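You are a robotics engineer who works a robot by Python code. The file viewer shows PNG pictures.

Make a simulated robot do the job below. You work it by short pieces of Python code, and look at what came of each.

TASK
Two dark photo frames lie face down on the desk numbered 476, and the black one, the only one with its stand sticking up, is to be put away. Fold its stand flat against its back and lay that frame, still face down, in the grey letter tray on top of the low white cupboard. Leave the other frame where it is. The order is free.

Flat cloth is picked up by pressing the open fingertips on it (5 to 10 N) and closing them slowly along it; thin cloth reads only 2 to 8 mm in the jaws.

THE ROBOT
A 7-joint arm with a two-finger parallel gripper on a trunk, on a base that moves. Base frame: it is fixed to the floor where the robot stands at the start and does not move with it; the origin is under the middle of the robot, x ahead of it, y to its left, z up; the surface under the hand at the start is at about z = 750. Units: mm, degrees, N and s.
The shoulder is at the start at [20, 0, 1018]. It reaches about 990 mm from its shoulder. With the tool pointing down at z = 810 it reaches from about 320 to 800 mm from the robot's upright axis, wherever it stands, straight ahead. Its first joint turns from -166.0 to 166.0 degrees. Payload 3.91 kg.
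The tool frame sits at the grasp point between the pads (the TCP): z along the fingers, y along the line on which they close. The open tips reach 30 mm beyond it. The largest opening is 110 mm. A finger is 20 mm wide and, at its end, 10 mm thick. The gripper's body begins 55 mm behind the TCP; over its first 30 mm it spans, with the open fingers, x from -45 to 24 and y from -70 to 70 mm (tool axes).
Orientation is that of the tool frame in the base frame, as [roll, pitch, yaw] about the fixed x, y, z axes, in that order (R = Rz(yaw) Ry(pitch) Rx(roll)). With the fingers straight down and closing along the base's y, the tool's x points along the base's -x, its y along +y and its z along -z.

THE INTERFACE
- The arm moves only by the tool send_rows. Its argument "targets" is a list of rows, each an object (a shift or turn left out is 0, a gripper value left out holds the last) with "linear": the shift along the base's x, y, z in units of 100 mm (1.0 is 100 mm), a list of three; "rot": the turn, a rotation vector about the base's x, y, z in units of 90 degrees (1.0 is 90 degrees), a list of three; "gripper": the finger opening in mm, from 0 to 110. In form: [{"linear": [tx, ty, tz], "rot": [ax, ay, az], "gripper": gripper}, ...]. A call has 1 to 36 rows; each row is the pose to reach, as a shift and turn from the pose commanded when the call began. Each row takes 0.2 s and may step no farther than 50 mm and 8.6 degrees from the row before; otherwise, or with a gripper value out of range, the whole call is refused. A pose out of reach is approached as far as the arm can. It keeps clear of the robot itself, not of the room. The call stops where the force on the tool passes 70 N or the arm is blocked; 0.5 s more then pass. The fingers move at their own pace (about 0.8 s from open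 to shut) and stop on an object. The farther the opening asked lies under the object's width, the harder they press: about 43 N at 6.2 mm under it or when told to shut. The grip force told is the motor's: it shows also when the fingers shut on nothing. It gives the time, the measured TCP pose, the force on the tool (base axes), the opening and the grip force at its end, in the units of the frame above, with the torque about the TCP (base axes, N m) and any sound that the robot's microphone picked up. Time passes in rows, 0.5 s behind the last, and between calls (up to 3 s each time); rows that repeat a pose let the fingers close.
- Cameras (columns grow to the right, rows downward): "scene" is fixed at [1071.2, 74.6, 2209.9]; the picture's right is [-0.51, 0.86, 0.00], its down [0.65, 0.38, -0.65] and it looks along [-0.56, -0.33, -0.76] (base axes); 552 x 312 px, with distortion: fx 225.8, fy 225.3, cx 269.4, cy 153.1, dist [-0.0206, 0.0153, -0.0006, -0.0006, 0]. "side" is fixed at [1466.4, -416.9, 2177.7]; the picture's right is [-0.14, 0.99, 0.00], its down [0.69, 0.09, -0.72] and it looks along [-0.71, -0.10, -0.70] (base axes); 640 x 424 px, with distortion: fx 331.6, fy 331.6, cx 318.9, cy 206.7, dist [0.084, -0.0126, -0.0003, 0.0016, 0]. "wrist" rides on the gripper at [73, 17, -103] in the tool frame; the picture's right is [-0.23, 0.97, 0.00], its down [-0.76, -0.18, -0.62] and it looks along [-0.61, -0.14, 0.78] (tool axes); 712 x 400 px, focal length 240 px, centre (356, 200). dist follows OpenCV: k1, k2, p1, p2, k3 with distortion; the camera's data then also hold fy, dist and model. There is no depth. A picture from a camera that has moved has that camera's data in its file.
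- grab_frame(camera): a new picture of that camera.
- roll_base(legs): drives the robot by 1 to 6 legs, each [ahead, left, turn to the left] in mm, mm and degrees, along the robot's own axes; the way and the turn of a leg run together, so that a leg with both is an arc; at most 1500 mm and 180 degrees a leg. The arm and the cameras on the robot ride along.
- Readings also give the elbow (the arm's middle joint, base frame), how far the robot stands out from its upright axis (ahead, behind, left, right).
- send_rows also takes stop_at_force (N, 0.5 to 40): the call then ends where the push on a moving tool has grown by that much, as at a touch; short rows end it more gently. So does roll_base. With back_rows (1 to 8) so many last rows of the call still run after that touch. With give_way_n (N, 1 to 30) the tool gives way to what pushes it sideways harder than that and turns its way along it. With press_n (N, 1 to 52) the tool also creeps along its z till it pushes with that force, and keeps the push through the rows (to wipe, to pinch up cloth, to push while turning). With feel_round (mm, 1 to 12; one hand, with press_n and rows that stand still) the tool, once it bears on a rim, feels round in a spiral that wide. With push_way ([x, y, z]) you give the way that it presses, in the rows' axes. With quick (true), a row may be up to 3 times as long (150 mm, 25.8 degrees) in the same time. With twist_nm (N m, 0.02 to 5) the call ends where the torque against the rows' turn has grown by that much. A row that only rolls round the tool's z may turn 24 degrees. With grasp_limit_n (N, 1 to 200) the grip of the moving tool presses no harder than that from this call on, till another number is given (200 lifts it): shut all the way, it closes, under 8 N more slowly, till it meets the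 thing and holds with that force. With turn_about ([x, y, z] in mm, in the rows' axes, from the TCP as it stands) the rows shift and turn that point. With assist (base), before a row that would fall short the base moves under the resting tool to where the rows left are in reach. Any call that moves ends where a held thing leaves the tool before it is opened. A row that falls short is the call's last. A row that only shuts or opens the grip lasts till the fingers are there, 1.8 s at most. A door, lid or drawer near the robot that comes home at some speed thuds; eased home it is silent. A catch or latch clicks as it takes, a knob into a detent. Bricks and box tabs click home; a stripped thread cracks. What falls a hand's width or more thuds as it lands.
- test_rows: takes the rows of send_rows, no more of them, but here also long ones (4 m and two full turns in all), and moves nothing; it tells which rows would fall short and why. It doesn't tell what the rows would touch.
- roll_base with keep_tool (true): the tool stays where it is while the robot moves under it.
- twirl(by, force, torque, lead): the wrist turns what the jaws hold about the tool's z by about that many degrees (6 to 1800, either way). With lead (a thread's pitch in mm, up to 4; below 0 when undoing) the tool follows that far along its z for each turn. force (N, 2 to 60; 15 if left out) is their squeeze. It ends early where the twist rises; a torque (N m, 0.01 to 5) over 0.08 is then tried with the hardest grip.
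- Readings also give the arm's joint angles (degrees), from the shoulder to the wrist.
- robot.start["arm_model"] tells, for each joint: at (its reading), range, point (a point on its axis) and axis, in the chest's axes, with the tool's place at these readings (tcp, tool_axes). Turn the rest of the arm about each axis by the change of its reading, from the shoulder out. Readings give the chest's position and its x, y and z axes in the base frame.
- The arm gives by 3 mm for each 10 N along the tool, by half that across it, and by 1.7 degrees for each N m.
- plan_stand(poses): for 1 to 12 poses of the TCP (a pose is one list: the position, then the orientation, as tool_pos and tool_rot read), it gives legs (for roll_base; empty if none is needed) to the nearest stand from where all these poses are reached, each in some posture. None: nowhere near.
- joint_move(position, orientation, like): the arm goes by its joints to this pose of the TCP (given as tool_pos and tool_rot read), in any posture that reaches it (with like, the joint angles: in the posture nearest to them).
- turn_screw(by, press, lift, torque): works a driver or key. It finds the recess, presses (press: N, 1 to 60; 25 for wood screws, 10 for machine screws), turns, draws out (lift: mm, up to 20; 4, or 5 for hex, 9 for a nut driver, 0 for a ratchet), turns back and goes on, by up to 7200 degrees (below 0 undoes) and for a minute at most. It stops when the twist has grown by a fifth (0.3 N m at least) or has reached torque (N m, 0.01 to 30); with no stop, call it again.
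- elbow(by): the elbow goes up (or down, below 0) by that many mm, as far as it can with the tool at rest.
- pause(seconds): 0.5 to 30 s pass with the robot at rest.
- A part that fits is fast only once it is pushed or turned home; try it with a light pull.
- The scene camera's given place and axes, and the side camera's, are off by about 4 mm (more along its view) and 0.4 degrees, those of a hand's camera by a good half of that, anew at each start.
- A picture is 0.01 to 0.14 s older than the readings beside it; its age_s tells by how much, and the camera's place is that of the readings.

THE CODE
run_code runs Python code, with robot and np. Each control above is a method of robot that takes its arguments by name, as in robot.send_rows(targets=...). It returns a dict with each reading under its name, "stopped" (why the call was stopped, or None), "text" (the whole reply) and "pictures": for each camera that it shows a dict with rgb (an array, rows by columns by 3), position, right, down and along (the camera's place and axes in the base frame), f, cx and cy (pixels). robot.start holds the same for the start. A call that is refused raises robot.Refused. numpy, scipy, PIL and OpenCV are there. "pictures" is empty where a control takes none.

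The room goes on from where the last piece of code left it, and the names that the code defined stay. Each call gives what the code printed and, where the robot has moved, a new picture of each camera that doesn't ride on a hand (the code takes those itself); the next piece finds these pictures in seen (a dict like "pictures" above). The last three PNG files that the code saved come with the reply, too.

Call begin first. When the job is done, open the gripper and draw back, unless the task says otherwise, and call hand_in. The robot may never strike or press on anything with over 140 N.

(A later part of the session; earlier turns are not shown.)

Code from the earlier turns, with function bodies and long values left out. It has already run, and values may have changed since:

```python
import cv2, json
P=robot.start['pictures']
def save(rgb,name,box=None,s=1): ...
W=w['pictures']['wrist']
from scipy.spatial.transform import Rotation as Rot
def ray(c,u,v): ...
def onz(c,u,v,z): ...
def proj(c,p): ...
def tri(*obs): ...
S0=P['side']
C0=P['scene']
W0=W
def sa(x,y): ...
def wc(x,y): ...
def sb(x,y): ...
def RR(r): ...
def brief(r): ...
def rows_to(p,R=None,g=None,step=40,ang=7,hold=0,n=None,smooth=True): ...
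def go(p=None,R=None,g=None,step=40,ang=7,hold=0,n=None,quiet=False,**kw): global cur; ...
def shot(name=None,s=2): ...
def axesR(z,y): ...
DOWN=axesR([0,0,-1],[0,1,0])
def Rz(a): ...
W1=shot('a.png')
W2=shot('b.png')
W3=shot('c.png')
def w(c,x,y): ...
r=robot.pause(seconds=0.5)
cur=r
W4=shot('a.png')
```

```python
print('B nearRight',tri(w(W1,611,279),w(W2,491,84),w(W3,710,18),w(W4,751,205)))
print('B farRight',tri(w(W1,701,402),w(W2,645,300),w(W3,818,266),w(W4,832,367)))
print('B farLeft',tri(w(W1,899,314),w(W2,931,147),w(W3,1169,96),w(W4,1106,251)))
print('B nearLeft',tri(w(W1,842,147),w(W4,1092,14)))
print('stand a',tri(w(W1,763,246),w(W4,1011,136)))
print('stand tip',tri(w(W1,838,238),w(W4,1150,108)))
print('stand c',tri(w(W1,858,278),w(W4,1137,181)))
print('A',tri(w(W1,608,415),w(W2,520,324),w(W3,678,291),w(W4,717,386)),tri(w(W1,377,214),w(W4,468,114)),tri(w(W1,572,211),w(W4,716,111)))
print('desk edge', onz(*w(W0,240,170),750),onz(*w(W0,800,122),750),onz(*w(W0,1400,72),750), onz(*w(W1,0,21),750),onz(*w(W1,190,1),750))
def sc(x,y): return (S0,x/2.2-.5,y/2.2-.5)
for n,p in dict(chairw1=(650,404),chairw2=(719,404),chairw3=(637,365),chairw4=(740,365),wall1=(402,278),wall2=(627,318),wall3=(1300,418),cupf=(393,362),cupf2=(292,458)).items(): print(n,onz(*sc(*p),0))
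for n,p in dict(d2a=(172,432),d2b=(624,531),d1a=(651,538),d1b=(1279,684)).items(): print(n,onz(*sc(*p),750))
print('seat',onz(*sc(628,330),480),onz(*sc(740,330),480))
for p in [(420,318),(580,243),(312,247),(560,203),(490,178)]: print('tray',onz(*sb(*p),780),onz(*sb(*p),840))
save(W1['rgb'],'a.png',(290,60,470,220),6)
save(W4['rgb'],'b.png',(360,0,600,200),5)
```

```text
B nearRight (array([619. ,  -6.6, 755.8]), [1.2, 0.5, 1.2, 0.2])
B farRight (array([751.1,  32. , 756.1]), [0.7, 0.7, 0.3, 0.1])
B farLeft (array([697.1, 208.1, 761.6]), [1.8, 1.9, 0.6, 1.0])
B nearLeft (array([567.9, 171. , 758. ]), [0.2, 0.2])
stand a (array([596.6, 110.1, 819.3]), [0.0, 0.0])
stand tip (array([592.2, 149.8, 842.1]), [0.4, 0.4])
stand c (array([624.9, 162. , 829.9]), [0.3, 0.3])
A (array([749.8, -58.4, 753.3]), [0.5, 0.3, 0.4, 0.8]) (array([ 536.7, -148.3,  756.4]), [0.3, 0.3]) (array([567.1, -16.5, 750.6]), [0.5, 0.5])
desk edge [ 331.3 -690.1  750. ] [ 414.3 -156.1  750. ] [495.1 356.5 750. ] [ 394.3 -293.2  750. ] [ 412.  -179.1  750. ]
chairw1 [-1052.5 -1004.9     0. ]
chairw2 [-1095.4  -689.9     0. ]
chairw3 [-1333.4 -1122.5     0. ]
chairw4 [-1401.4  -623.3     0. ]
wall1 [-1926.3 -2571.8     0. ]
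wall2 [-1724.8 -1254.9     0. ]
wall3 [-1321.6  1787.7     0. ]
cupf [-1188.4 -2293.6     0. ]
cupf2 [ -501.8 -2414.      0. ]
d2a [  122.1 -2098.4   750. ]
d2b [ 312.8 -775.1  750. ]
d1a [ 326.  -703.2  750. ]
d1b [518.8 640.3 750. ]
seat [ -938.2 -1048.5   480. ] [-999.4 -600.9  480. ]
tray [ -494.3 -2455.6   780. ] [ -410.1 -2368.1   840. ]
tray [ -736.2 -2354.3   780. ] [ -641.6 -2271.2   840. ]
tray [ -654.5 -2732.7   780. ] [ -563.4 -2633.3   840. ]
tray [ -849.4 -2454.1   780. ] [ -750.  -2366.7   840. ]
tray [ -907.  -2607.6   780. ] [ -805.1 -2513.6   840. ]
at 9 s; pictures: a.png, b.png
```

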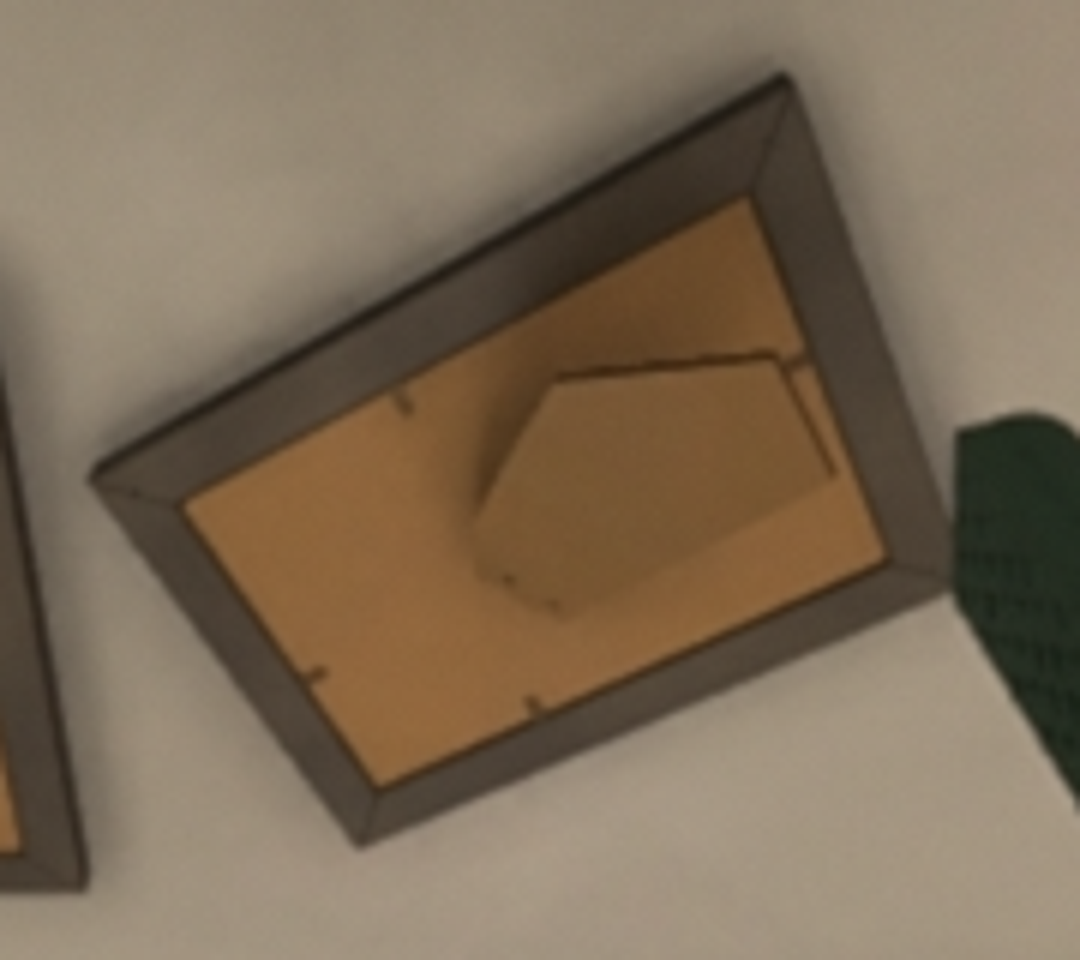

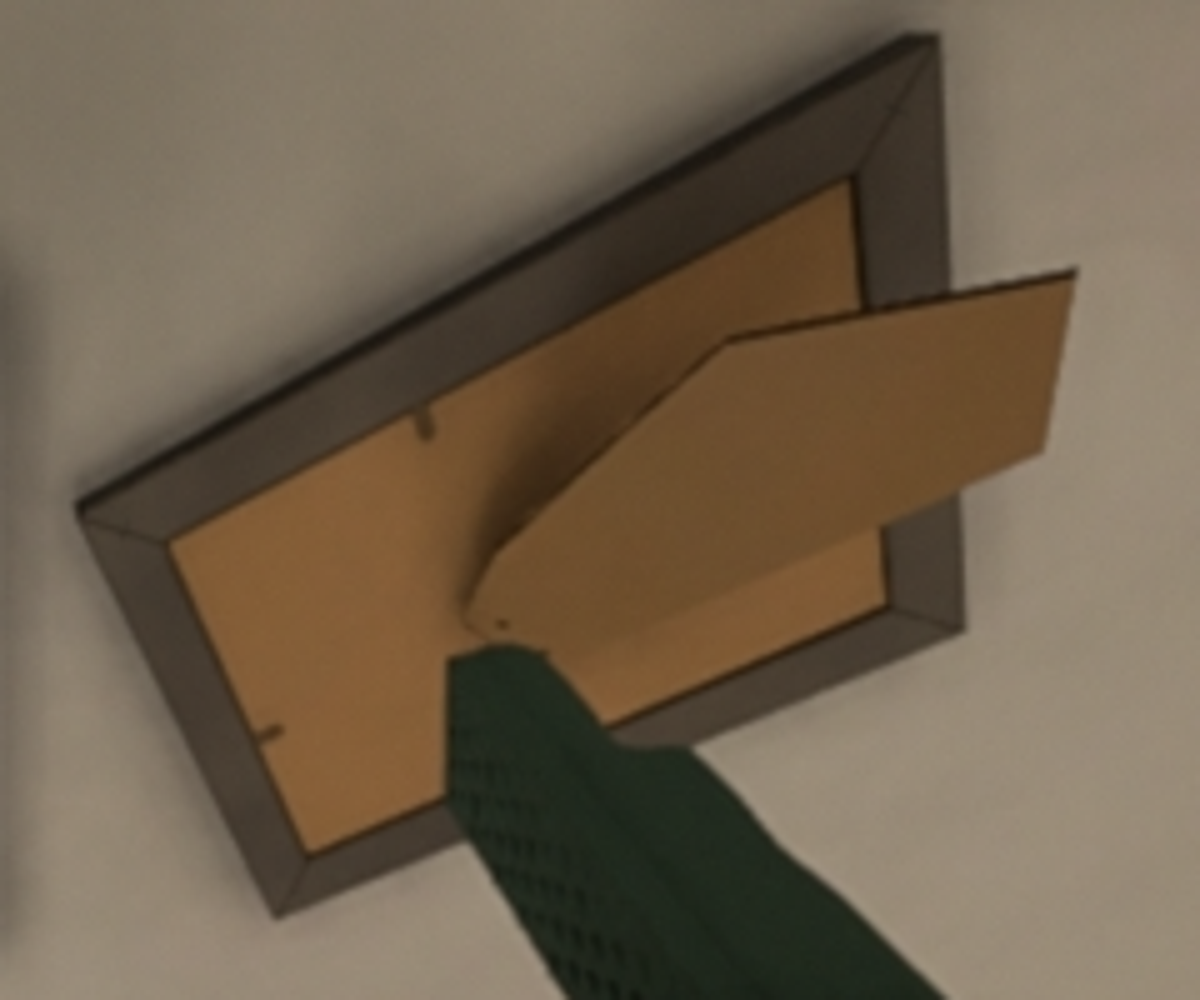

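```python
TH=-8.2
ex=np.array([np.cos(np.radians(TH)),np.sin(np.radians(TH)),0]);ey=np.array([-ex[1],ex[0],0]);ez=np.array([0,0,1.])
def RW(X,Y,Z=0): return X*ex+Y*ey+Z*ez
def toR(p): p=np.array(p,float);return np.array([p@ex,p@ey,p[2]])
def bpose(): return np.array(cur['robot x, y, heading'],float)
def drive(legs,**kw):
    global cur
    cur=robot.roll_base(legs=[[float(a) for a in l] for l in legs],**kw)
    brief(cur);b=bpose();print('base',b,'room',toR([b[0],b[1],0])[:2],round(b[2]-TH,1),'out',cur['stands out'])
    return cur
def leg_to(X,Y):
    b=bpose();d=RW(X,Y)[:2]-b[:2];h=np.radians(b[2])
    return [d[0]*np.cos(h)+d[1]*np.sin(h),-d[0]*np.sin(h)+d[1]*np.cos(h),0]
def leg_turn(hroom): return [0,0,(hroom+TH-bpose()[2]+180)%360-180]
go([380,0,1150],DOWN)
print(cur['stands out'])
drive([leg_to(-180,0)])
drive([leg_turn(-90)])
drive([leg_to(-170,-1000)])
W6=shot('a.png')
```

```text
{'stopped': None, 'time': 10.4, 'tool_pos': [380.3, 1.3, 1151.5], 'tool_rot': [-179.7, 0.0, 179.8], 'wrist_force': [-0.1, -0.4, 0.4], 'torque': [0.01, -0.03, 0.02], 'gripper_width': 110.0, 'finger_force': 0.0, 'joint angles': [17.2, -12.3, 14.9, 113.2, 2.9, 78.6, -3.0]}
   ["joints allow a turn about the tool's z of: [180.0, -170.0]"]
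[426.0, 323.0, 373.0, 372.0]
{'stopped': None, 'time': 13.8, 'tool_pos': [206.6, 26.6, 1152.2], 'tool_rot': [-180.0, 0.1, 179.8], 'wrist_force': [-0.7, -0.3, 0.0], 'torque': [0.01, -0.02, -0.01], 'gripper_width': 110.0, 'finger_force': 0.1, 'joint angles': [17.2, -12.3, 14.7, 113.3, 3.1, 78.5, -3.3]}
base [-177.1   23.3   -0.1] room [-178.6   -2.2] 8.1 out [426.0, 324.0, 372.0, 372.0]
{'stopped': None, 'time': 24.8, 'tool_pos': [-224.7, -352.1, 1151.7], 'tool_rot': [180.0, 0.1, 82.2], 'wrist_force': [0.2, -0.1, -0.6], 'torque': [0.0, -0.01, -0.02], 'gripper_width': 110.0, 'finger_force': 0.0, 'joint angles': [17.2, -12.2, 14.7, 113.3, 3.1, 78.5, -3.3]}
base [-176.4   26.1  -97.6] room [-178.3    0.7] -89.4 out [427.0, 338.0, 367.0, 371.0]
{'stopped': None, 'time': 37.6, 'tool_pos': [-364.5, -1332.2, 1151.6], 'tool_rot': [-179.9, 0.3, 81.8], 'wrist_force': [1.5, -0.6, 0.5], 'torque': [-0.04, 0.01, -0.01], 'gripper_width': 110.0, 'finger_force': 0.0, 'joint angles': [17.2, -12.3, 14.7, 113.3, 3.1, 78.5, -3.3]}
base [-309.8 -952.9  -98. ] room [-170.7 -987.3] -89.8 out [426.0, 333.0, 369.0, 372.0]
at 38 s; pictures: scene, side, a.png
```

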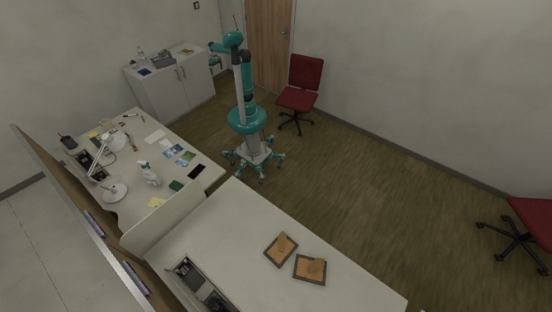

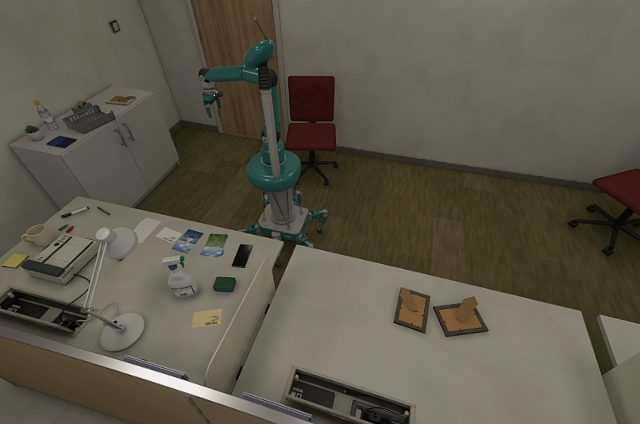

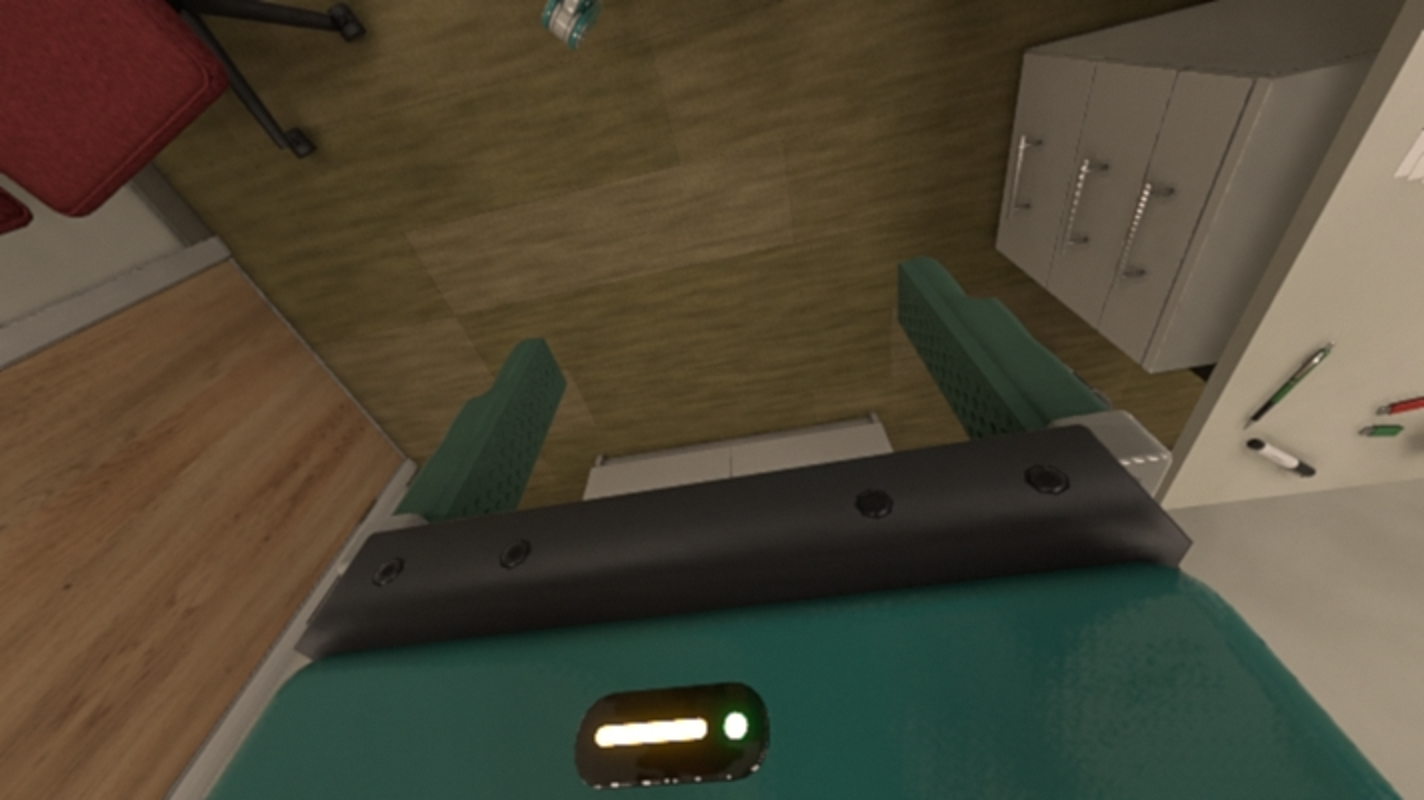

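```python
print('cup floor corners',toR(onz(*w(W6,598,464),0)),toR(onz(*w(W6,876,420),0)),'pedestal',toR(onz(*w(W6,1025,52),0)),toR(onz(*w(W6,997,247),0)))
drive([leg_to(-330,-1900)])
def Rroom(h): return Rz(h+TH)*DOWN   # fingers down, camera looks toward room heading h
go(RW(-330,-2420,1130),Rroom(-90))
W7=shot('a.png')
go(RW(-330,-2600,1100),Rroom(-90))
W8=shot('b.png')
```

```text
cup floor corners [ -870.6 -2472.4     0. ] [  148.  -2485.6     0. ] pedestal [  475.7 -1504.      0. ] [  474.2 -1935.2     0. ]
{'stopped': None, 'time': 49.5, 'tool_pos': [-651.8, -2211.5, 1150.1], 'tool_rot': [-180.0, 0.1, 82.6], 'wrist_force': [0.0, -0.3, -0.4], 'torque': [0.03, 0.0, 0.0], 'gripper_width': 110.0, 'finger_force': 0.2, 'joint angles': [17.2, -12.2, 14.7, 113.3, 3.1, 78.5, -3.3]}
base [ -604.6 -1830.2   -97.4] room [ -337.4 -1897.7] -89.2 out [427.0, 330.0, 373.0, 368.0]
{'stopped': None, 'time': 50.8, 'tool_pos': [-671.4, -2346.2, 1134.2], 'tool_rot': [-179.9, -0.2, 81.9], 'wrist_force': [0.2, 1.0, 1.2], 'torque': [-0.06, 0.01, -0.01], 'gripper_width': 110.0, 'finger_force': 0.2, 'joint angles': [14.8, 9.7, 16.6, 93.1, -2.9, 77.9, 2.8]}
   ["joints allow a turn about the tool's z of: [170.0, -180.0]"]
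{'stopped': None, 'time': 52.2, 'tool_pos': [-696.4, -2528.0, 1100.0], 'tool_rot': [-180.0, 0.0, 81.7], 'wrist_force': [-0.4, -0.1, -0.3], 'torque': [-0.04, -0.02, -0.03], 'gripper_width': 110.0, 'finger_force': 0.0, 'joint angles': [7.1, 42.1, 14.5, 50.1, -9.7, 88.8, 4.9]}
   ["joints allow a turn about the tool's z of: [180.0, -190.0]"]
at 52 s; pictures: scene, side, a.png, b.png
```

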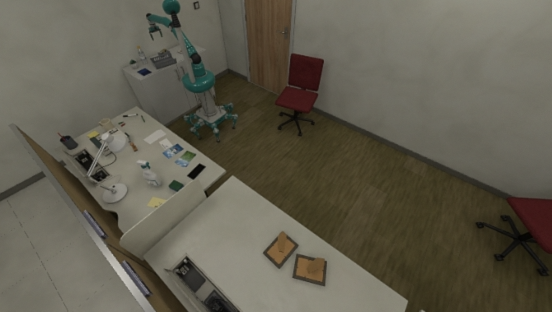

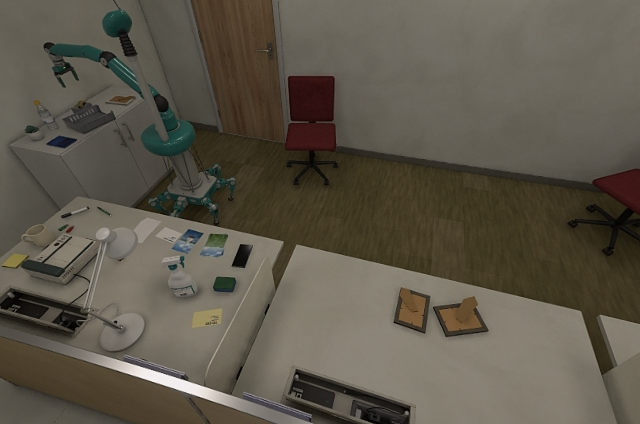

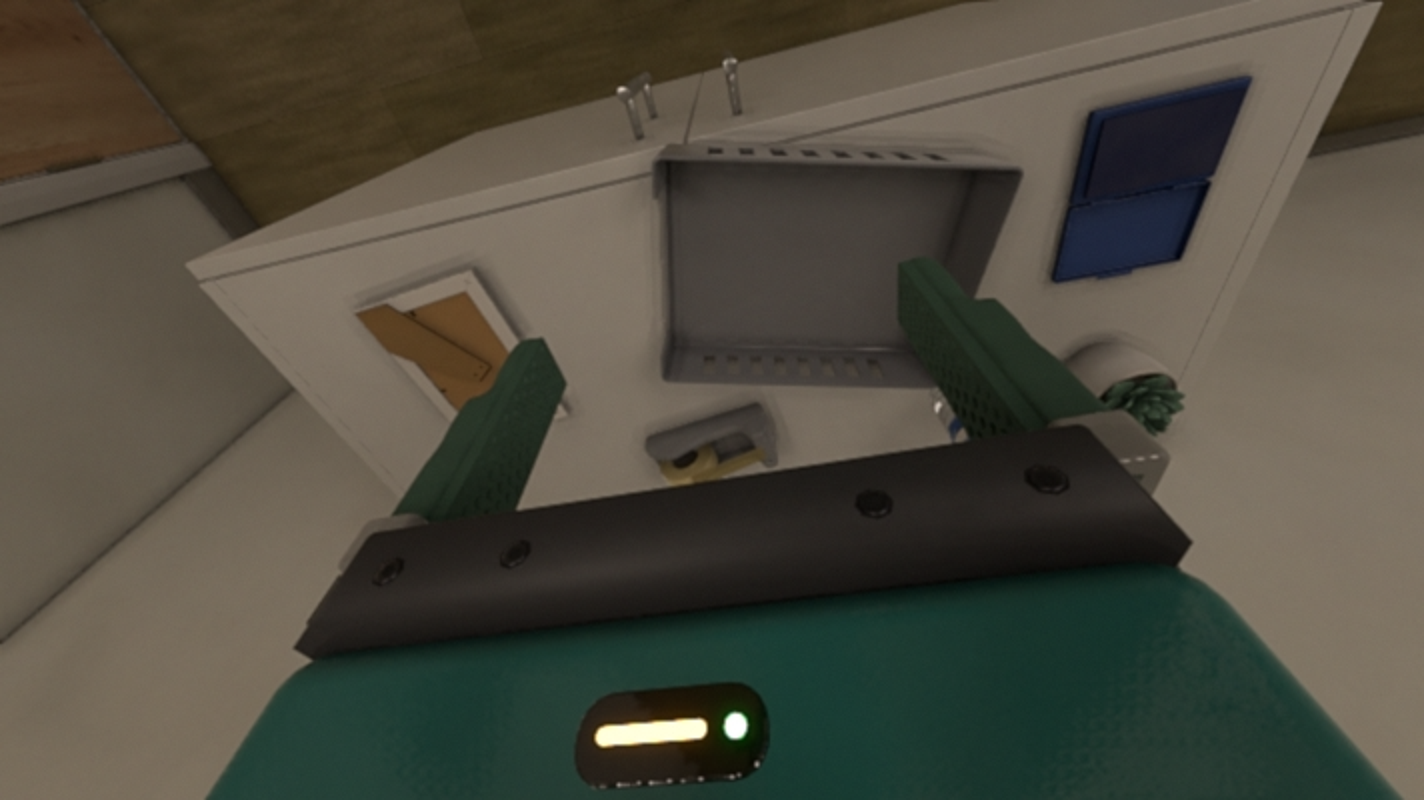

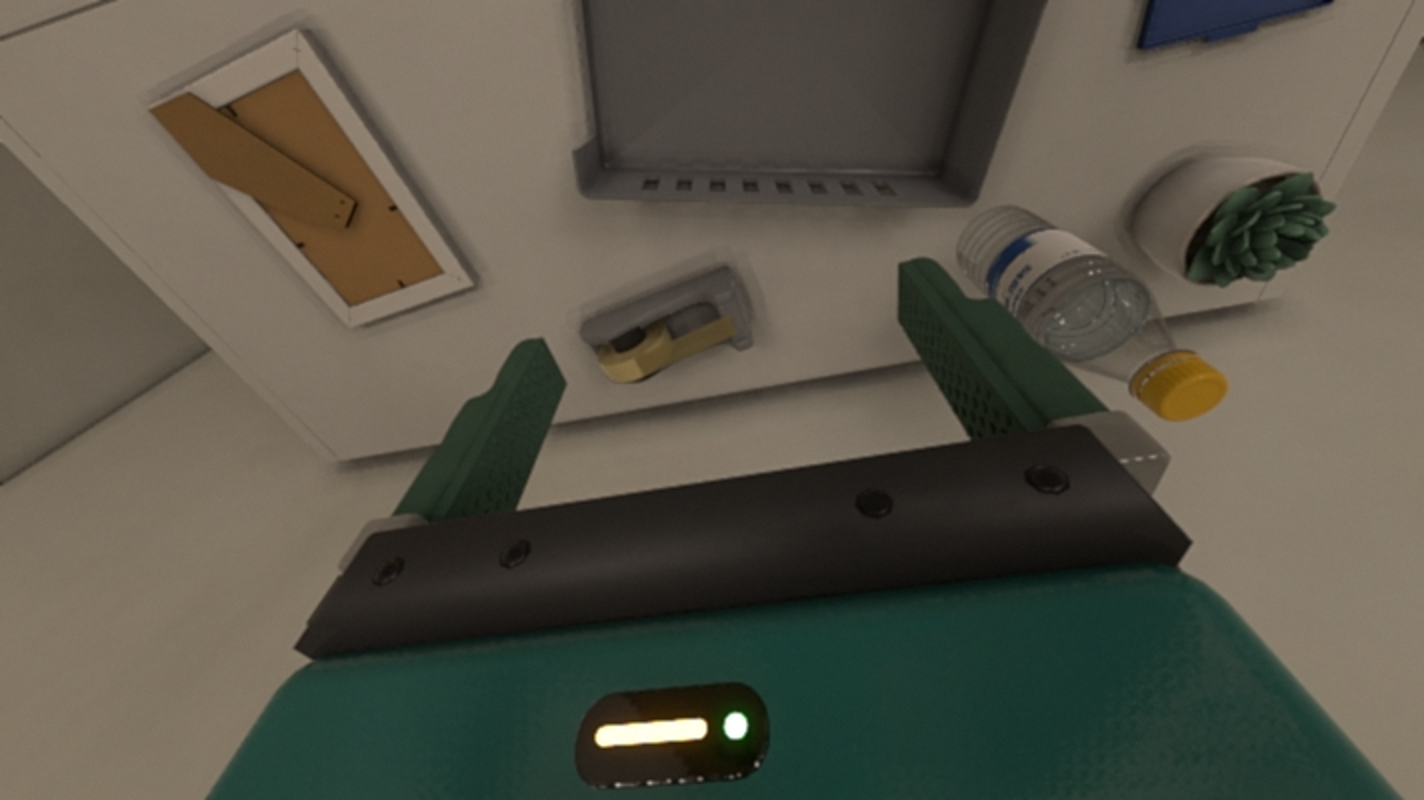

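```python
go(RW(-500,-2500,1020),Rroom(-90))
W9=shot('a.png')
go(RW(-470,-2520,1000),Rroom(-15))
W10=shot('b.png')
go(RW(-320,-2540,980),Rroom(-15))
W11=shot('c.png')
```

```text
{'stopped': None, 'time': 53.9, 'tool_pos': [-852.6, -2403.9, 1016.8], 'tool_rot': [179.9, 0.2, 81.7], 'wrist_force': [-1.1, 0.1, 0.2], 'torque': [-0.01, 0.01, 0.0], 'gripper_width': 110.0, 'finger_force': 0.1, 'joint angles': [27.0, 29.3, 14.1, 83.0, -7.3, 68.4, -11.0]}
   ["joints allow a turn about the tool's z of: [200.0, -190.0]"]
{'stopped': None, 'time': 57.3, 'tool_pos': [-824.2, -2426.3, 1001.3], 'tool_rot': [179.9, 0.1, 156.7], 'wrist_force': [-0.9, 0.2, -0.3], 'torque': [0.0, -0.03, 0.02], 'gripper_width': 110.0, 'finger_force': 0.1, 'joint angles': [32.6, 33.6, 27.8, 81.3, -15.9, 69.1, -77.0]}
   ["joints allow a turn about the tool's z of: [270.0, -120.0]"]
{'stopped': None, 'time': 58.6, 'tool_pos': [-679.1, -2466.6, 979.2], 'tool_rot': [179.9, 0.0, 156.7], 'wrist_force': [0.1, 0.6, 0.2], 'torque': [0.02, -0.02, 0.0], 'gripper_width': 110.0, 'finger_force': 0.1, 'joint angles': [18.7, 35.7, 28.3, 81.6, -17.4, 67.2, -62.1]}
   ["joints allow a turn about the tool's z of: [280.0, -130.0]"]
at 59 s; pictures: scene, side, a.png, b.png, c.png
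```

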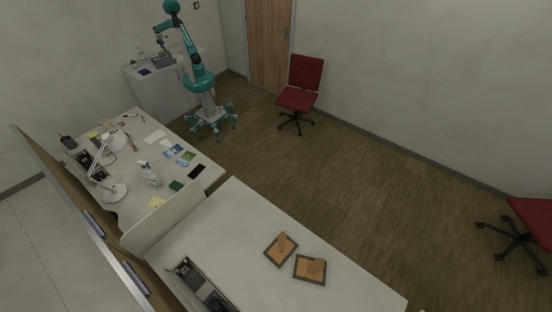

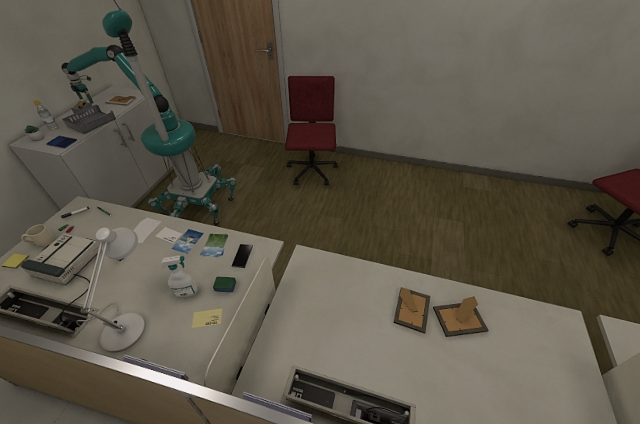

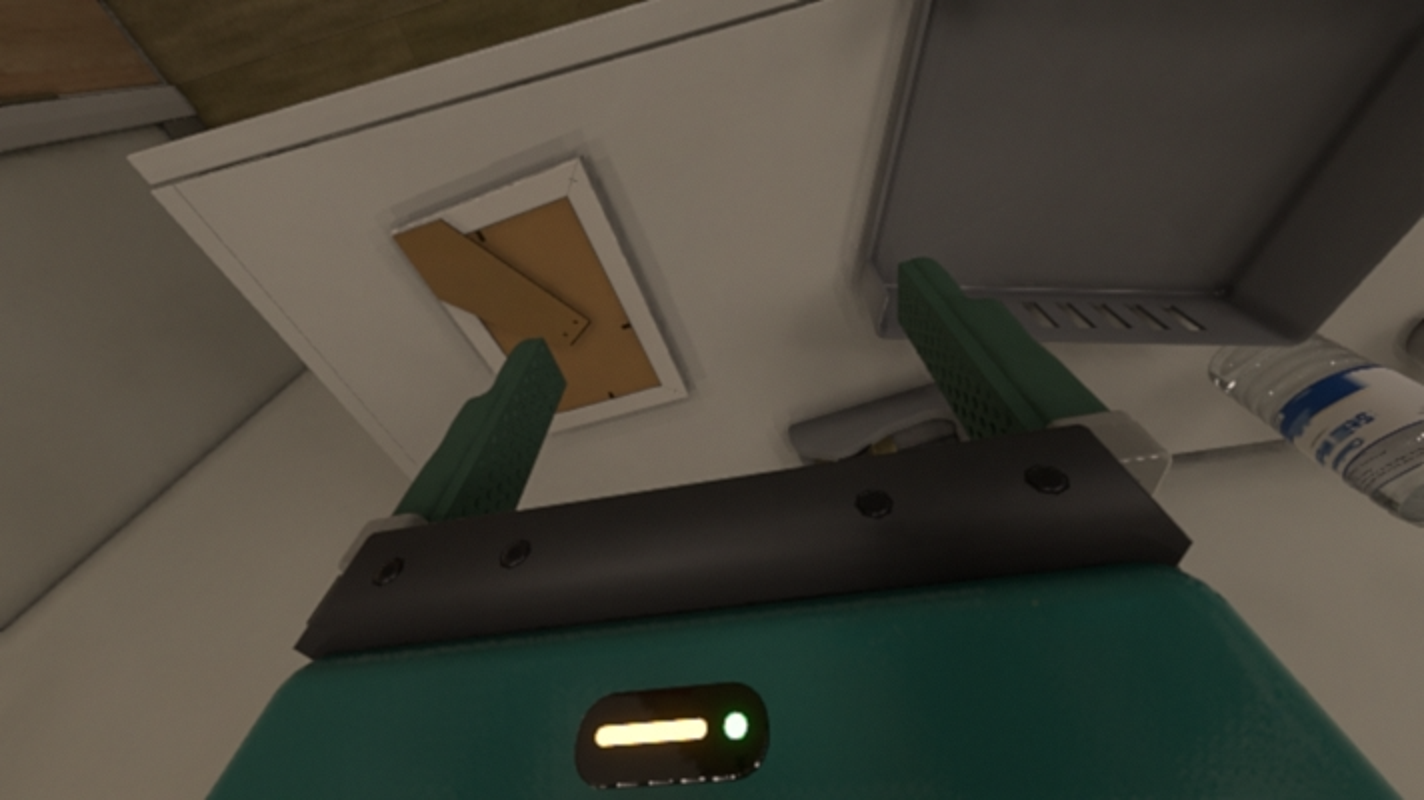

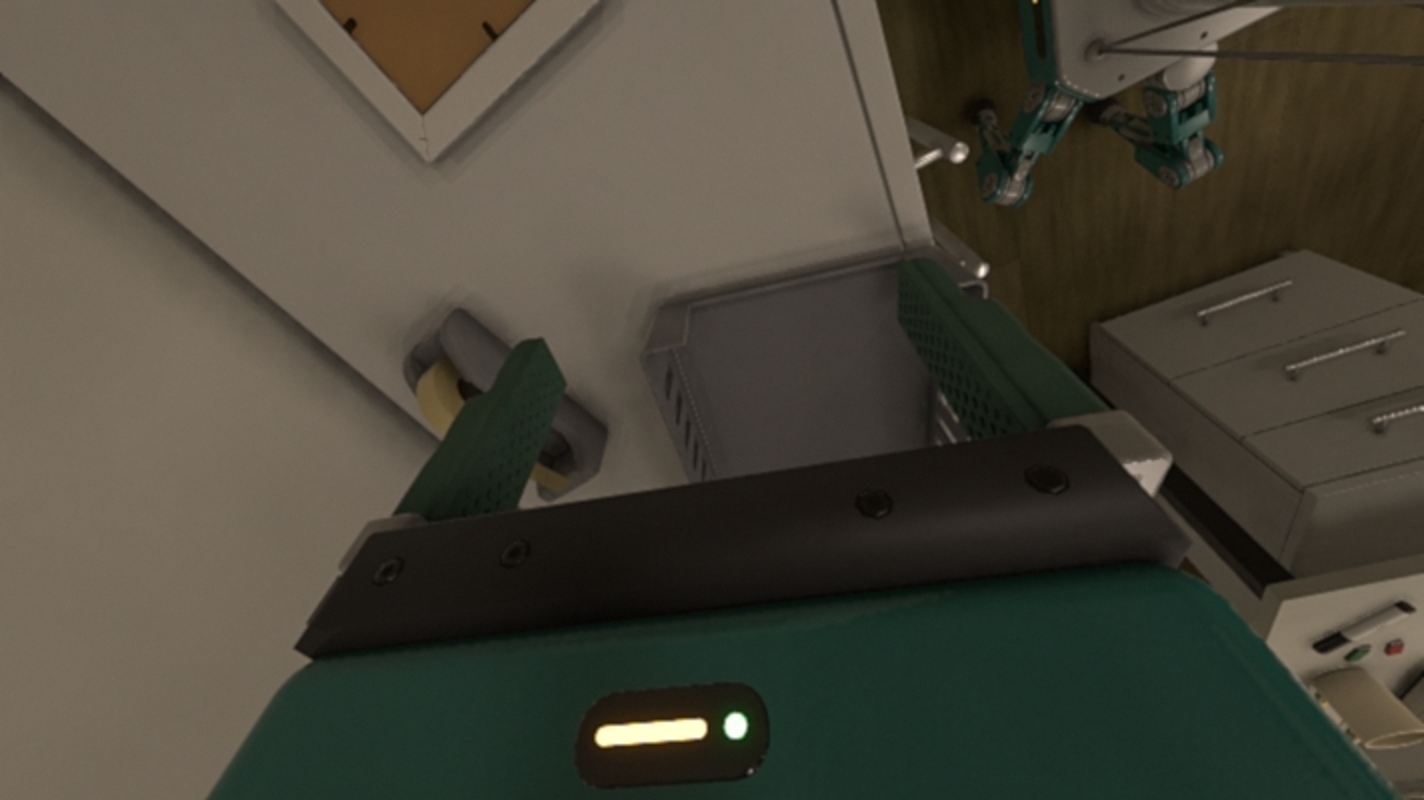

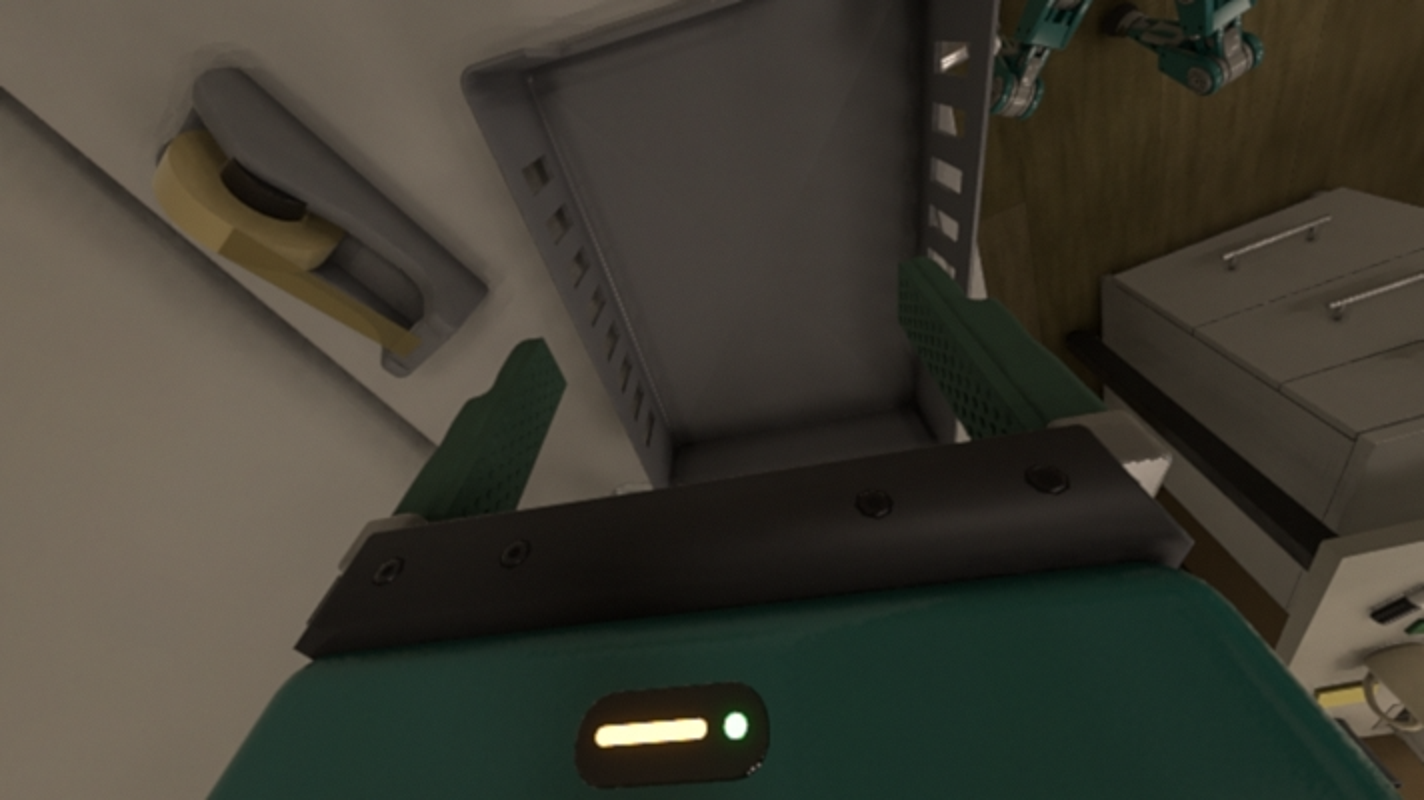

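```python
def enh(c,name,box,s,gain=2.0):
    a=np.clip(c['rgb'].astype(float)*gain,0,255)
    save(a,name,box,s)
def T(*o):
    p,e=tri(*o);return toR(p),e
print('white frame corner',T(w(W7,470,270),w(W8,297,30),w(W9,578,157)),T(w(W8,473,287),w(W9,688,396),w(W10,429,163)))
print('cup corner',T(w(W7,187,264),w(W9,127,157)))
print('tray back-wall top, open end',T(w(W7,665,380),w(W8,582,198),w(W9,880,337),w(W10,641,357),w(W11,461,76)))
print('tray far top corner',T(w(W8,975,205),w(W9,1305,343)))
print('tray far floor corner',T(w(W8,940,175),w(W9,1226,293),w(W11,676,446)))
print('bottle cap',toR(onz(*w(W8,1188,392),1010)))
go(RW(-420,-2480,960),Rroom(0))
W12=shot()
enh(W12,'a.png',(200,0,600,240),3.5)
enh(W10,'b.png',(300,100,520,250),6)
enh(W7,'c.png',(300,50,530,210),6)
```

```text
white frame corner (array([ -575.4, -2471. ,   810.5]), [0.8, 0.5, 0.5]) (array([ -555.6, -2654.2,   814.5]), [2.8, 2.2, 4.2])
cup corner (array([ -856.7, -2410. ,   788.5]), [0.2, 0.2])
tray back-wall top, open end (array([ -417.8, -2595.8,   866.9]), [0.9, 2.6, 3.0, 2.6, 2.3])
tray far top corner (array([ -160.6, -2665.2,   863.8]), [0.8, 0.8])
tray far floor corner (array([ -162.8, -2658.7,   803.8]), [0.7, 1.9, 2.3])
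bottle cap [ -111.4 -2725.6  1010. ]
{'stopped': None, 'time': 59.7, 'tool_pos': [-772.1, -2399.7, 963.7], 'tool_rot': [-179.7, -0.1, 172.2], 'wrist_force': [1.5, 1.0, 0.4], 'torque': [0.01, 0.01, 0.02], 'gripper_width': 110.0, 'finger_force': 0.0, 'joint angles': [34.1, 30.4, 32.5, 93.8, -18.2, 60.7, -85.9]}
   ["joints allow a turn about the tool's z of: [310.0, -110.0]"]
at 60 s; pictures: scene, side, a.png, b.png, c.png
```

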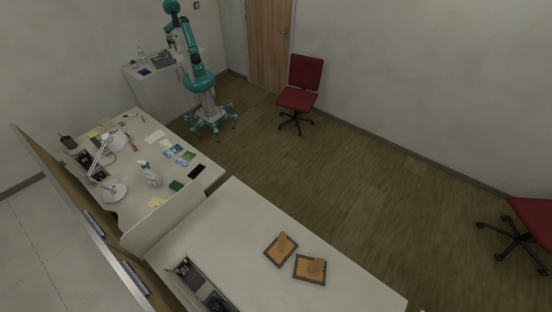

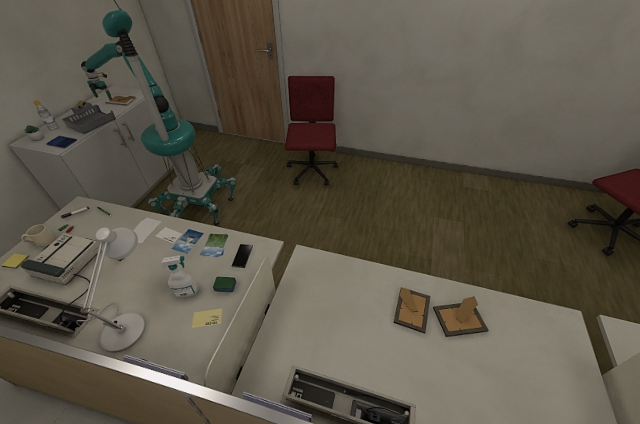

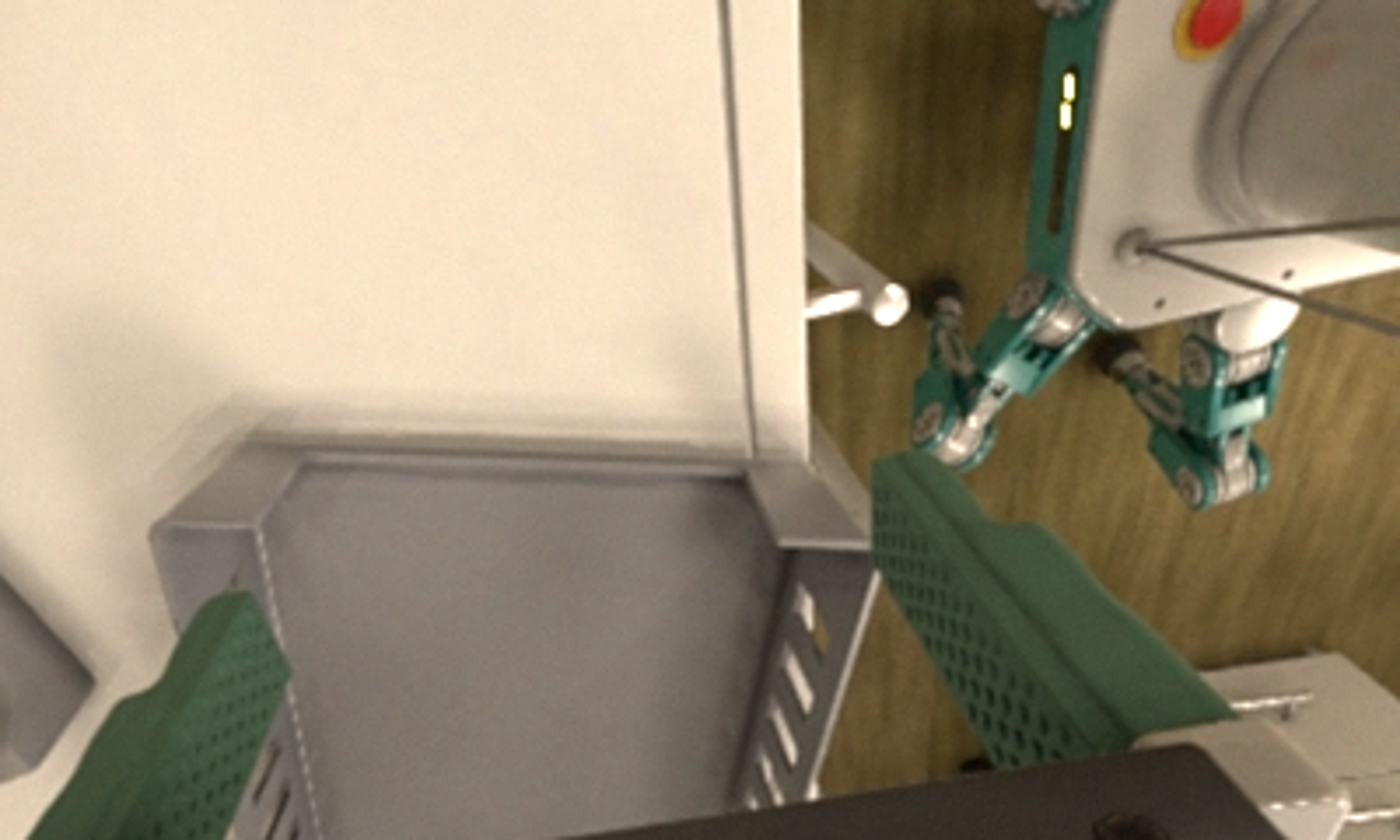

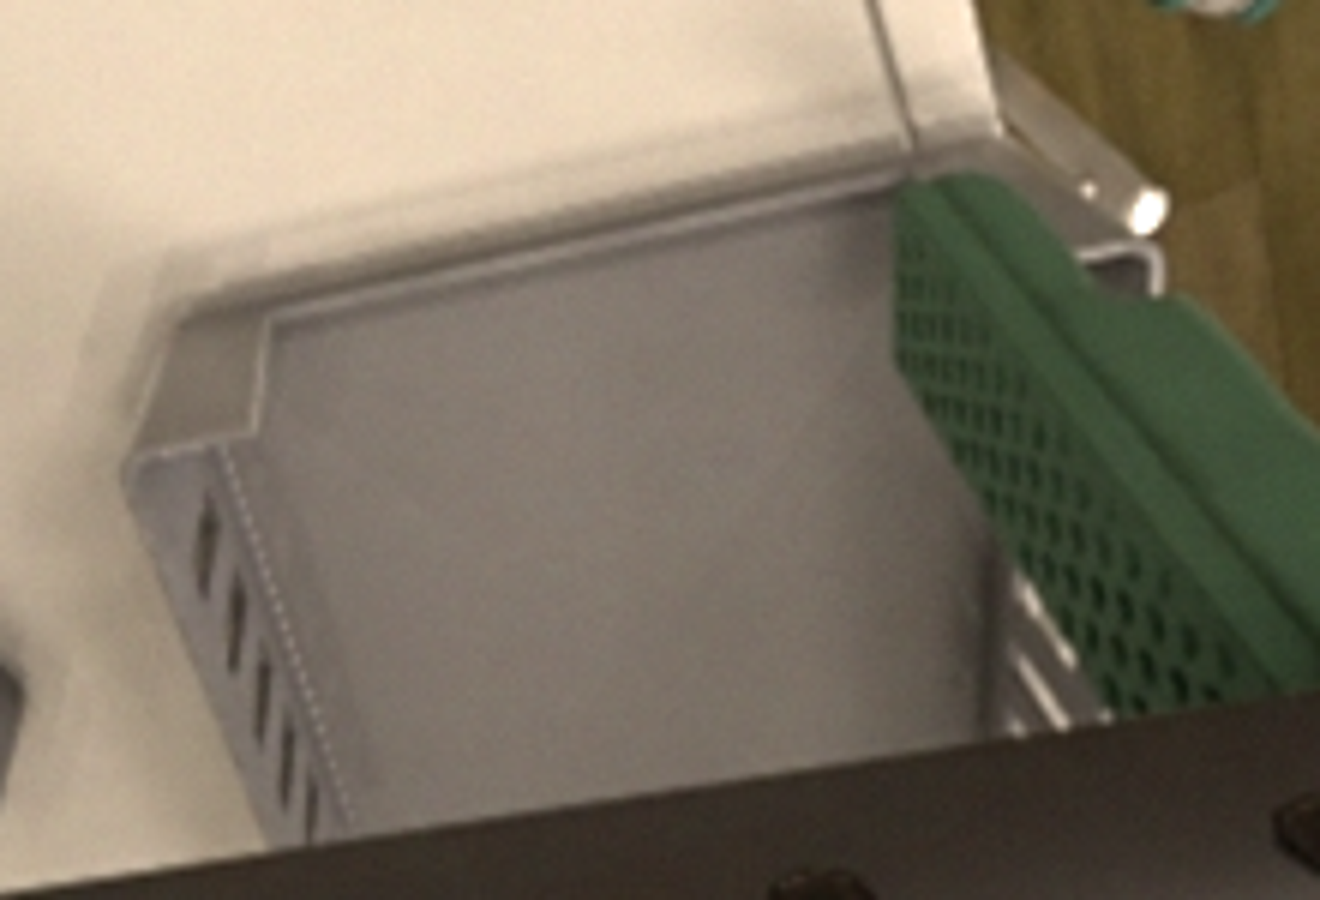

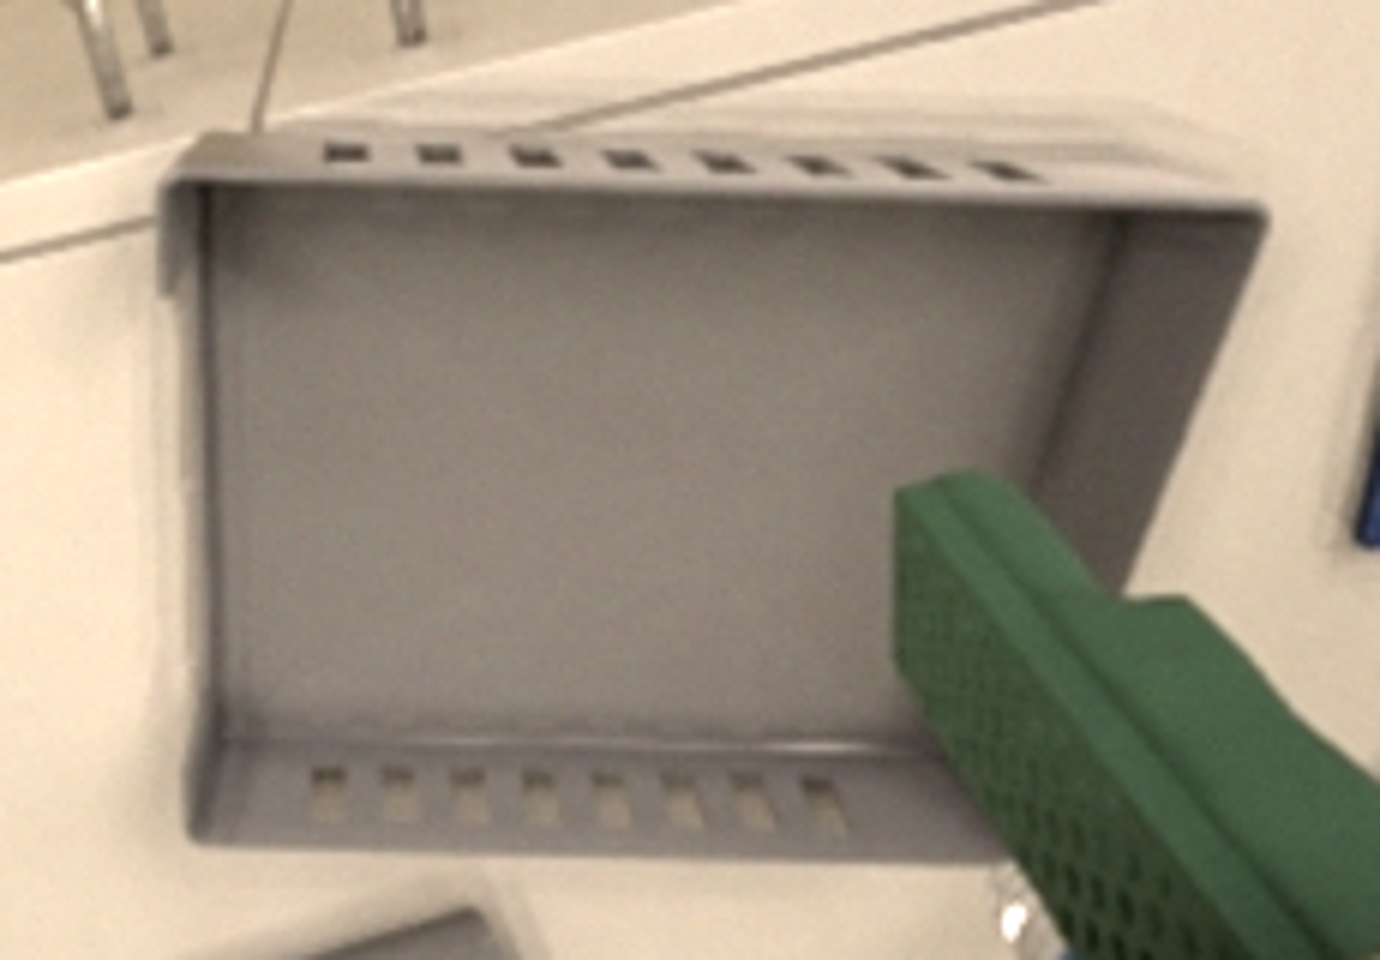

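```python
def cr(c,box,s): return lambda x,y:(c,box[0]+x/s-.5,box[1]+y/s-.5)
a12=cr(W12,(200,0),3.5);a10=cr(W10,(300,100),6);a7=cr(W7,(300,50),6)
print('wall-side post inner top',T(a12(260,526),a10(252,436),w(W8,574,153),w(W11,527,56)), T(a12(260,526),a10(252,436)))
print('wall-side lip top',T(a12(302,460),a10(270,322),w(W11,524,72)),T(a12(302,460),a10(270,322)))
print('aisle-side post inner top',T(a12(780,545),a7(165,295)))
print('aisle-side outer top',T(a12(875,547),a7(165,183),a10(1155,248)))
print('wall-side outer top',T(a12(155,528),a7(190,838),a10(128,465)))
print('aisle-side lip top',T(a12(745,474),a10(895,183)))
for z in (866,):
  for p in [(165,183),(1268,208),(190,838)]: print(toR(onz(*a7(*p),z)))
for z in (805,810,815,820,825):
  print(z,toR(onz(*a12(302,460),z)),toR(onz(*a12(745,474),z)))
print('outer bottom',toR(onz(*a12(250,442),800)),toR(onz(*a12(808,462),800)))
print('white frame', [toR(onz(*w(W9,*p),812)) for p in [(578,157),(688,396),(392,233)]])
print('tape',T(w(W10,458,310),w(W11,228,68),w(W8,582,328)),T(w(W10,607,430),w(W11,488,290),w(W8,728,266)))
print('cup edge',toR(onz(*a12(800,10),800)),toR(onz(*a12(808,440),800)))
```

```text
wall-side post inner top (array([ -410.8, -2568.8,   864.4]), [2.3, 1.1, 3.8, 1.0]) (array([ -408.6, -2568.9,   860.3]), [0.8, 0.8])
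wall-side lip top (array([ -409.8, -2573. ,   819.3]), [6.4, 7.0, 13.4]) (array([ -411.3, -2564.9,   822.2]), [0.0, 0.0])
aisle-side post inner top (array([ -377.9, -2433.7,   868.2]), [0.1, 0.1])
aisle-side outer top (array([ -371. , -2408.9,   868.5]), [1.2, 1.0, 1.5])
wall-side outer top (array([ -418.5, -2590.8,   870. ]), [0.5, 0.7, 0.3])
aisle-side lip top (array([ -372.7, -2434.3,   811.9]), [1.1, 1.1])
[ -370.8 -2410.2   866. ]
[ -116.7 -2473.9   866. ]
[ -419.7 -2594.4   866. ]
805 [ -405.5 -2571.7   805. ] [ -369.7 -2432.2   805. ]
810 [ -407.2 -2569.8   810. ] [ -372.1 -2432.9   810. ]
815 [ -408.9 -2567.8   815. ] [ -374.4 -2433.6   815. ]
820 [ -410.6 -2565.8   820. ] [ -376.8 -2434.3   820. ]
825 [ -412.3 -2563.8   825. ] [ -379.2 -2435.    825. ]
outer bottom [ -413.2 -2587.9   800. ] [ -367. -2411.   800.]
white frame [array([ -574.7, -2471.3,   812. ]), array([ -558.5, -2657. ,   812. ]), array([ -708.3, -2485.4,   812. ])]
tape (array([ -480.1, -2715. ,   807. ]), [3.6, 1.8, 5.4]) (array([ -336.3, -2692. ,   801.9]), [1.5, 0.8, 2.3])
cup edge [ -484.4 -2409.3   800. ] [ -374.6 -2410.7   800. ]
at 60 s; pictures: none, as the robot has not moved
```

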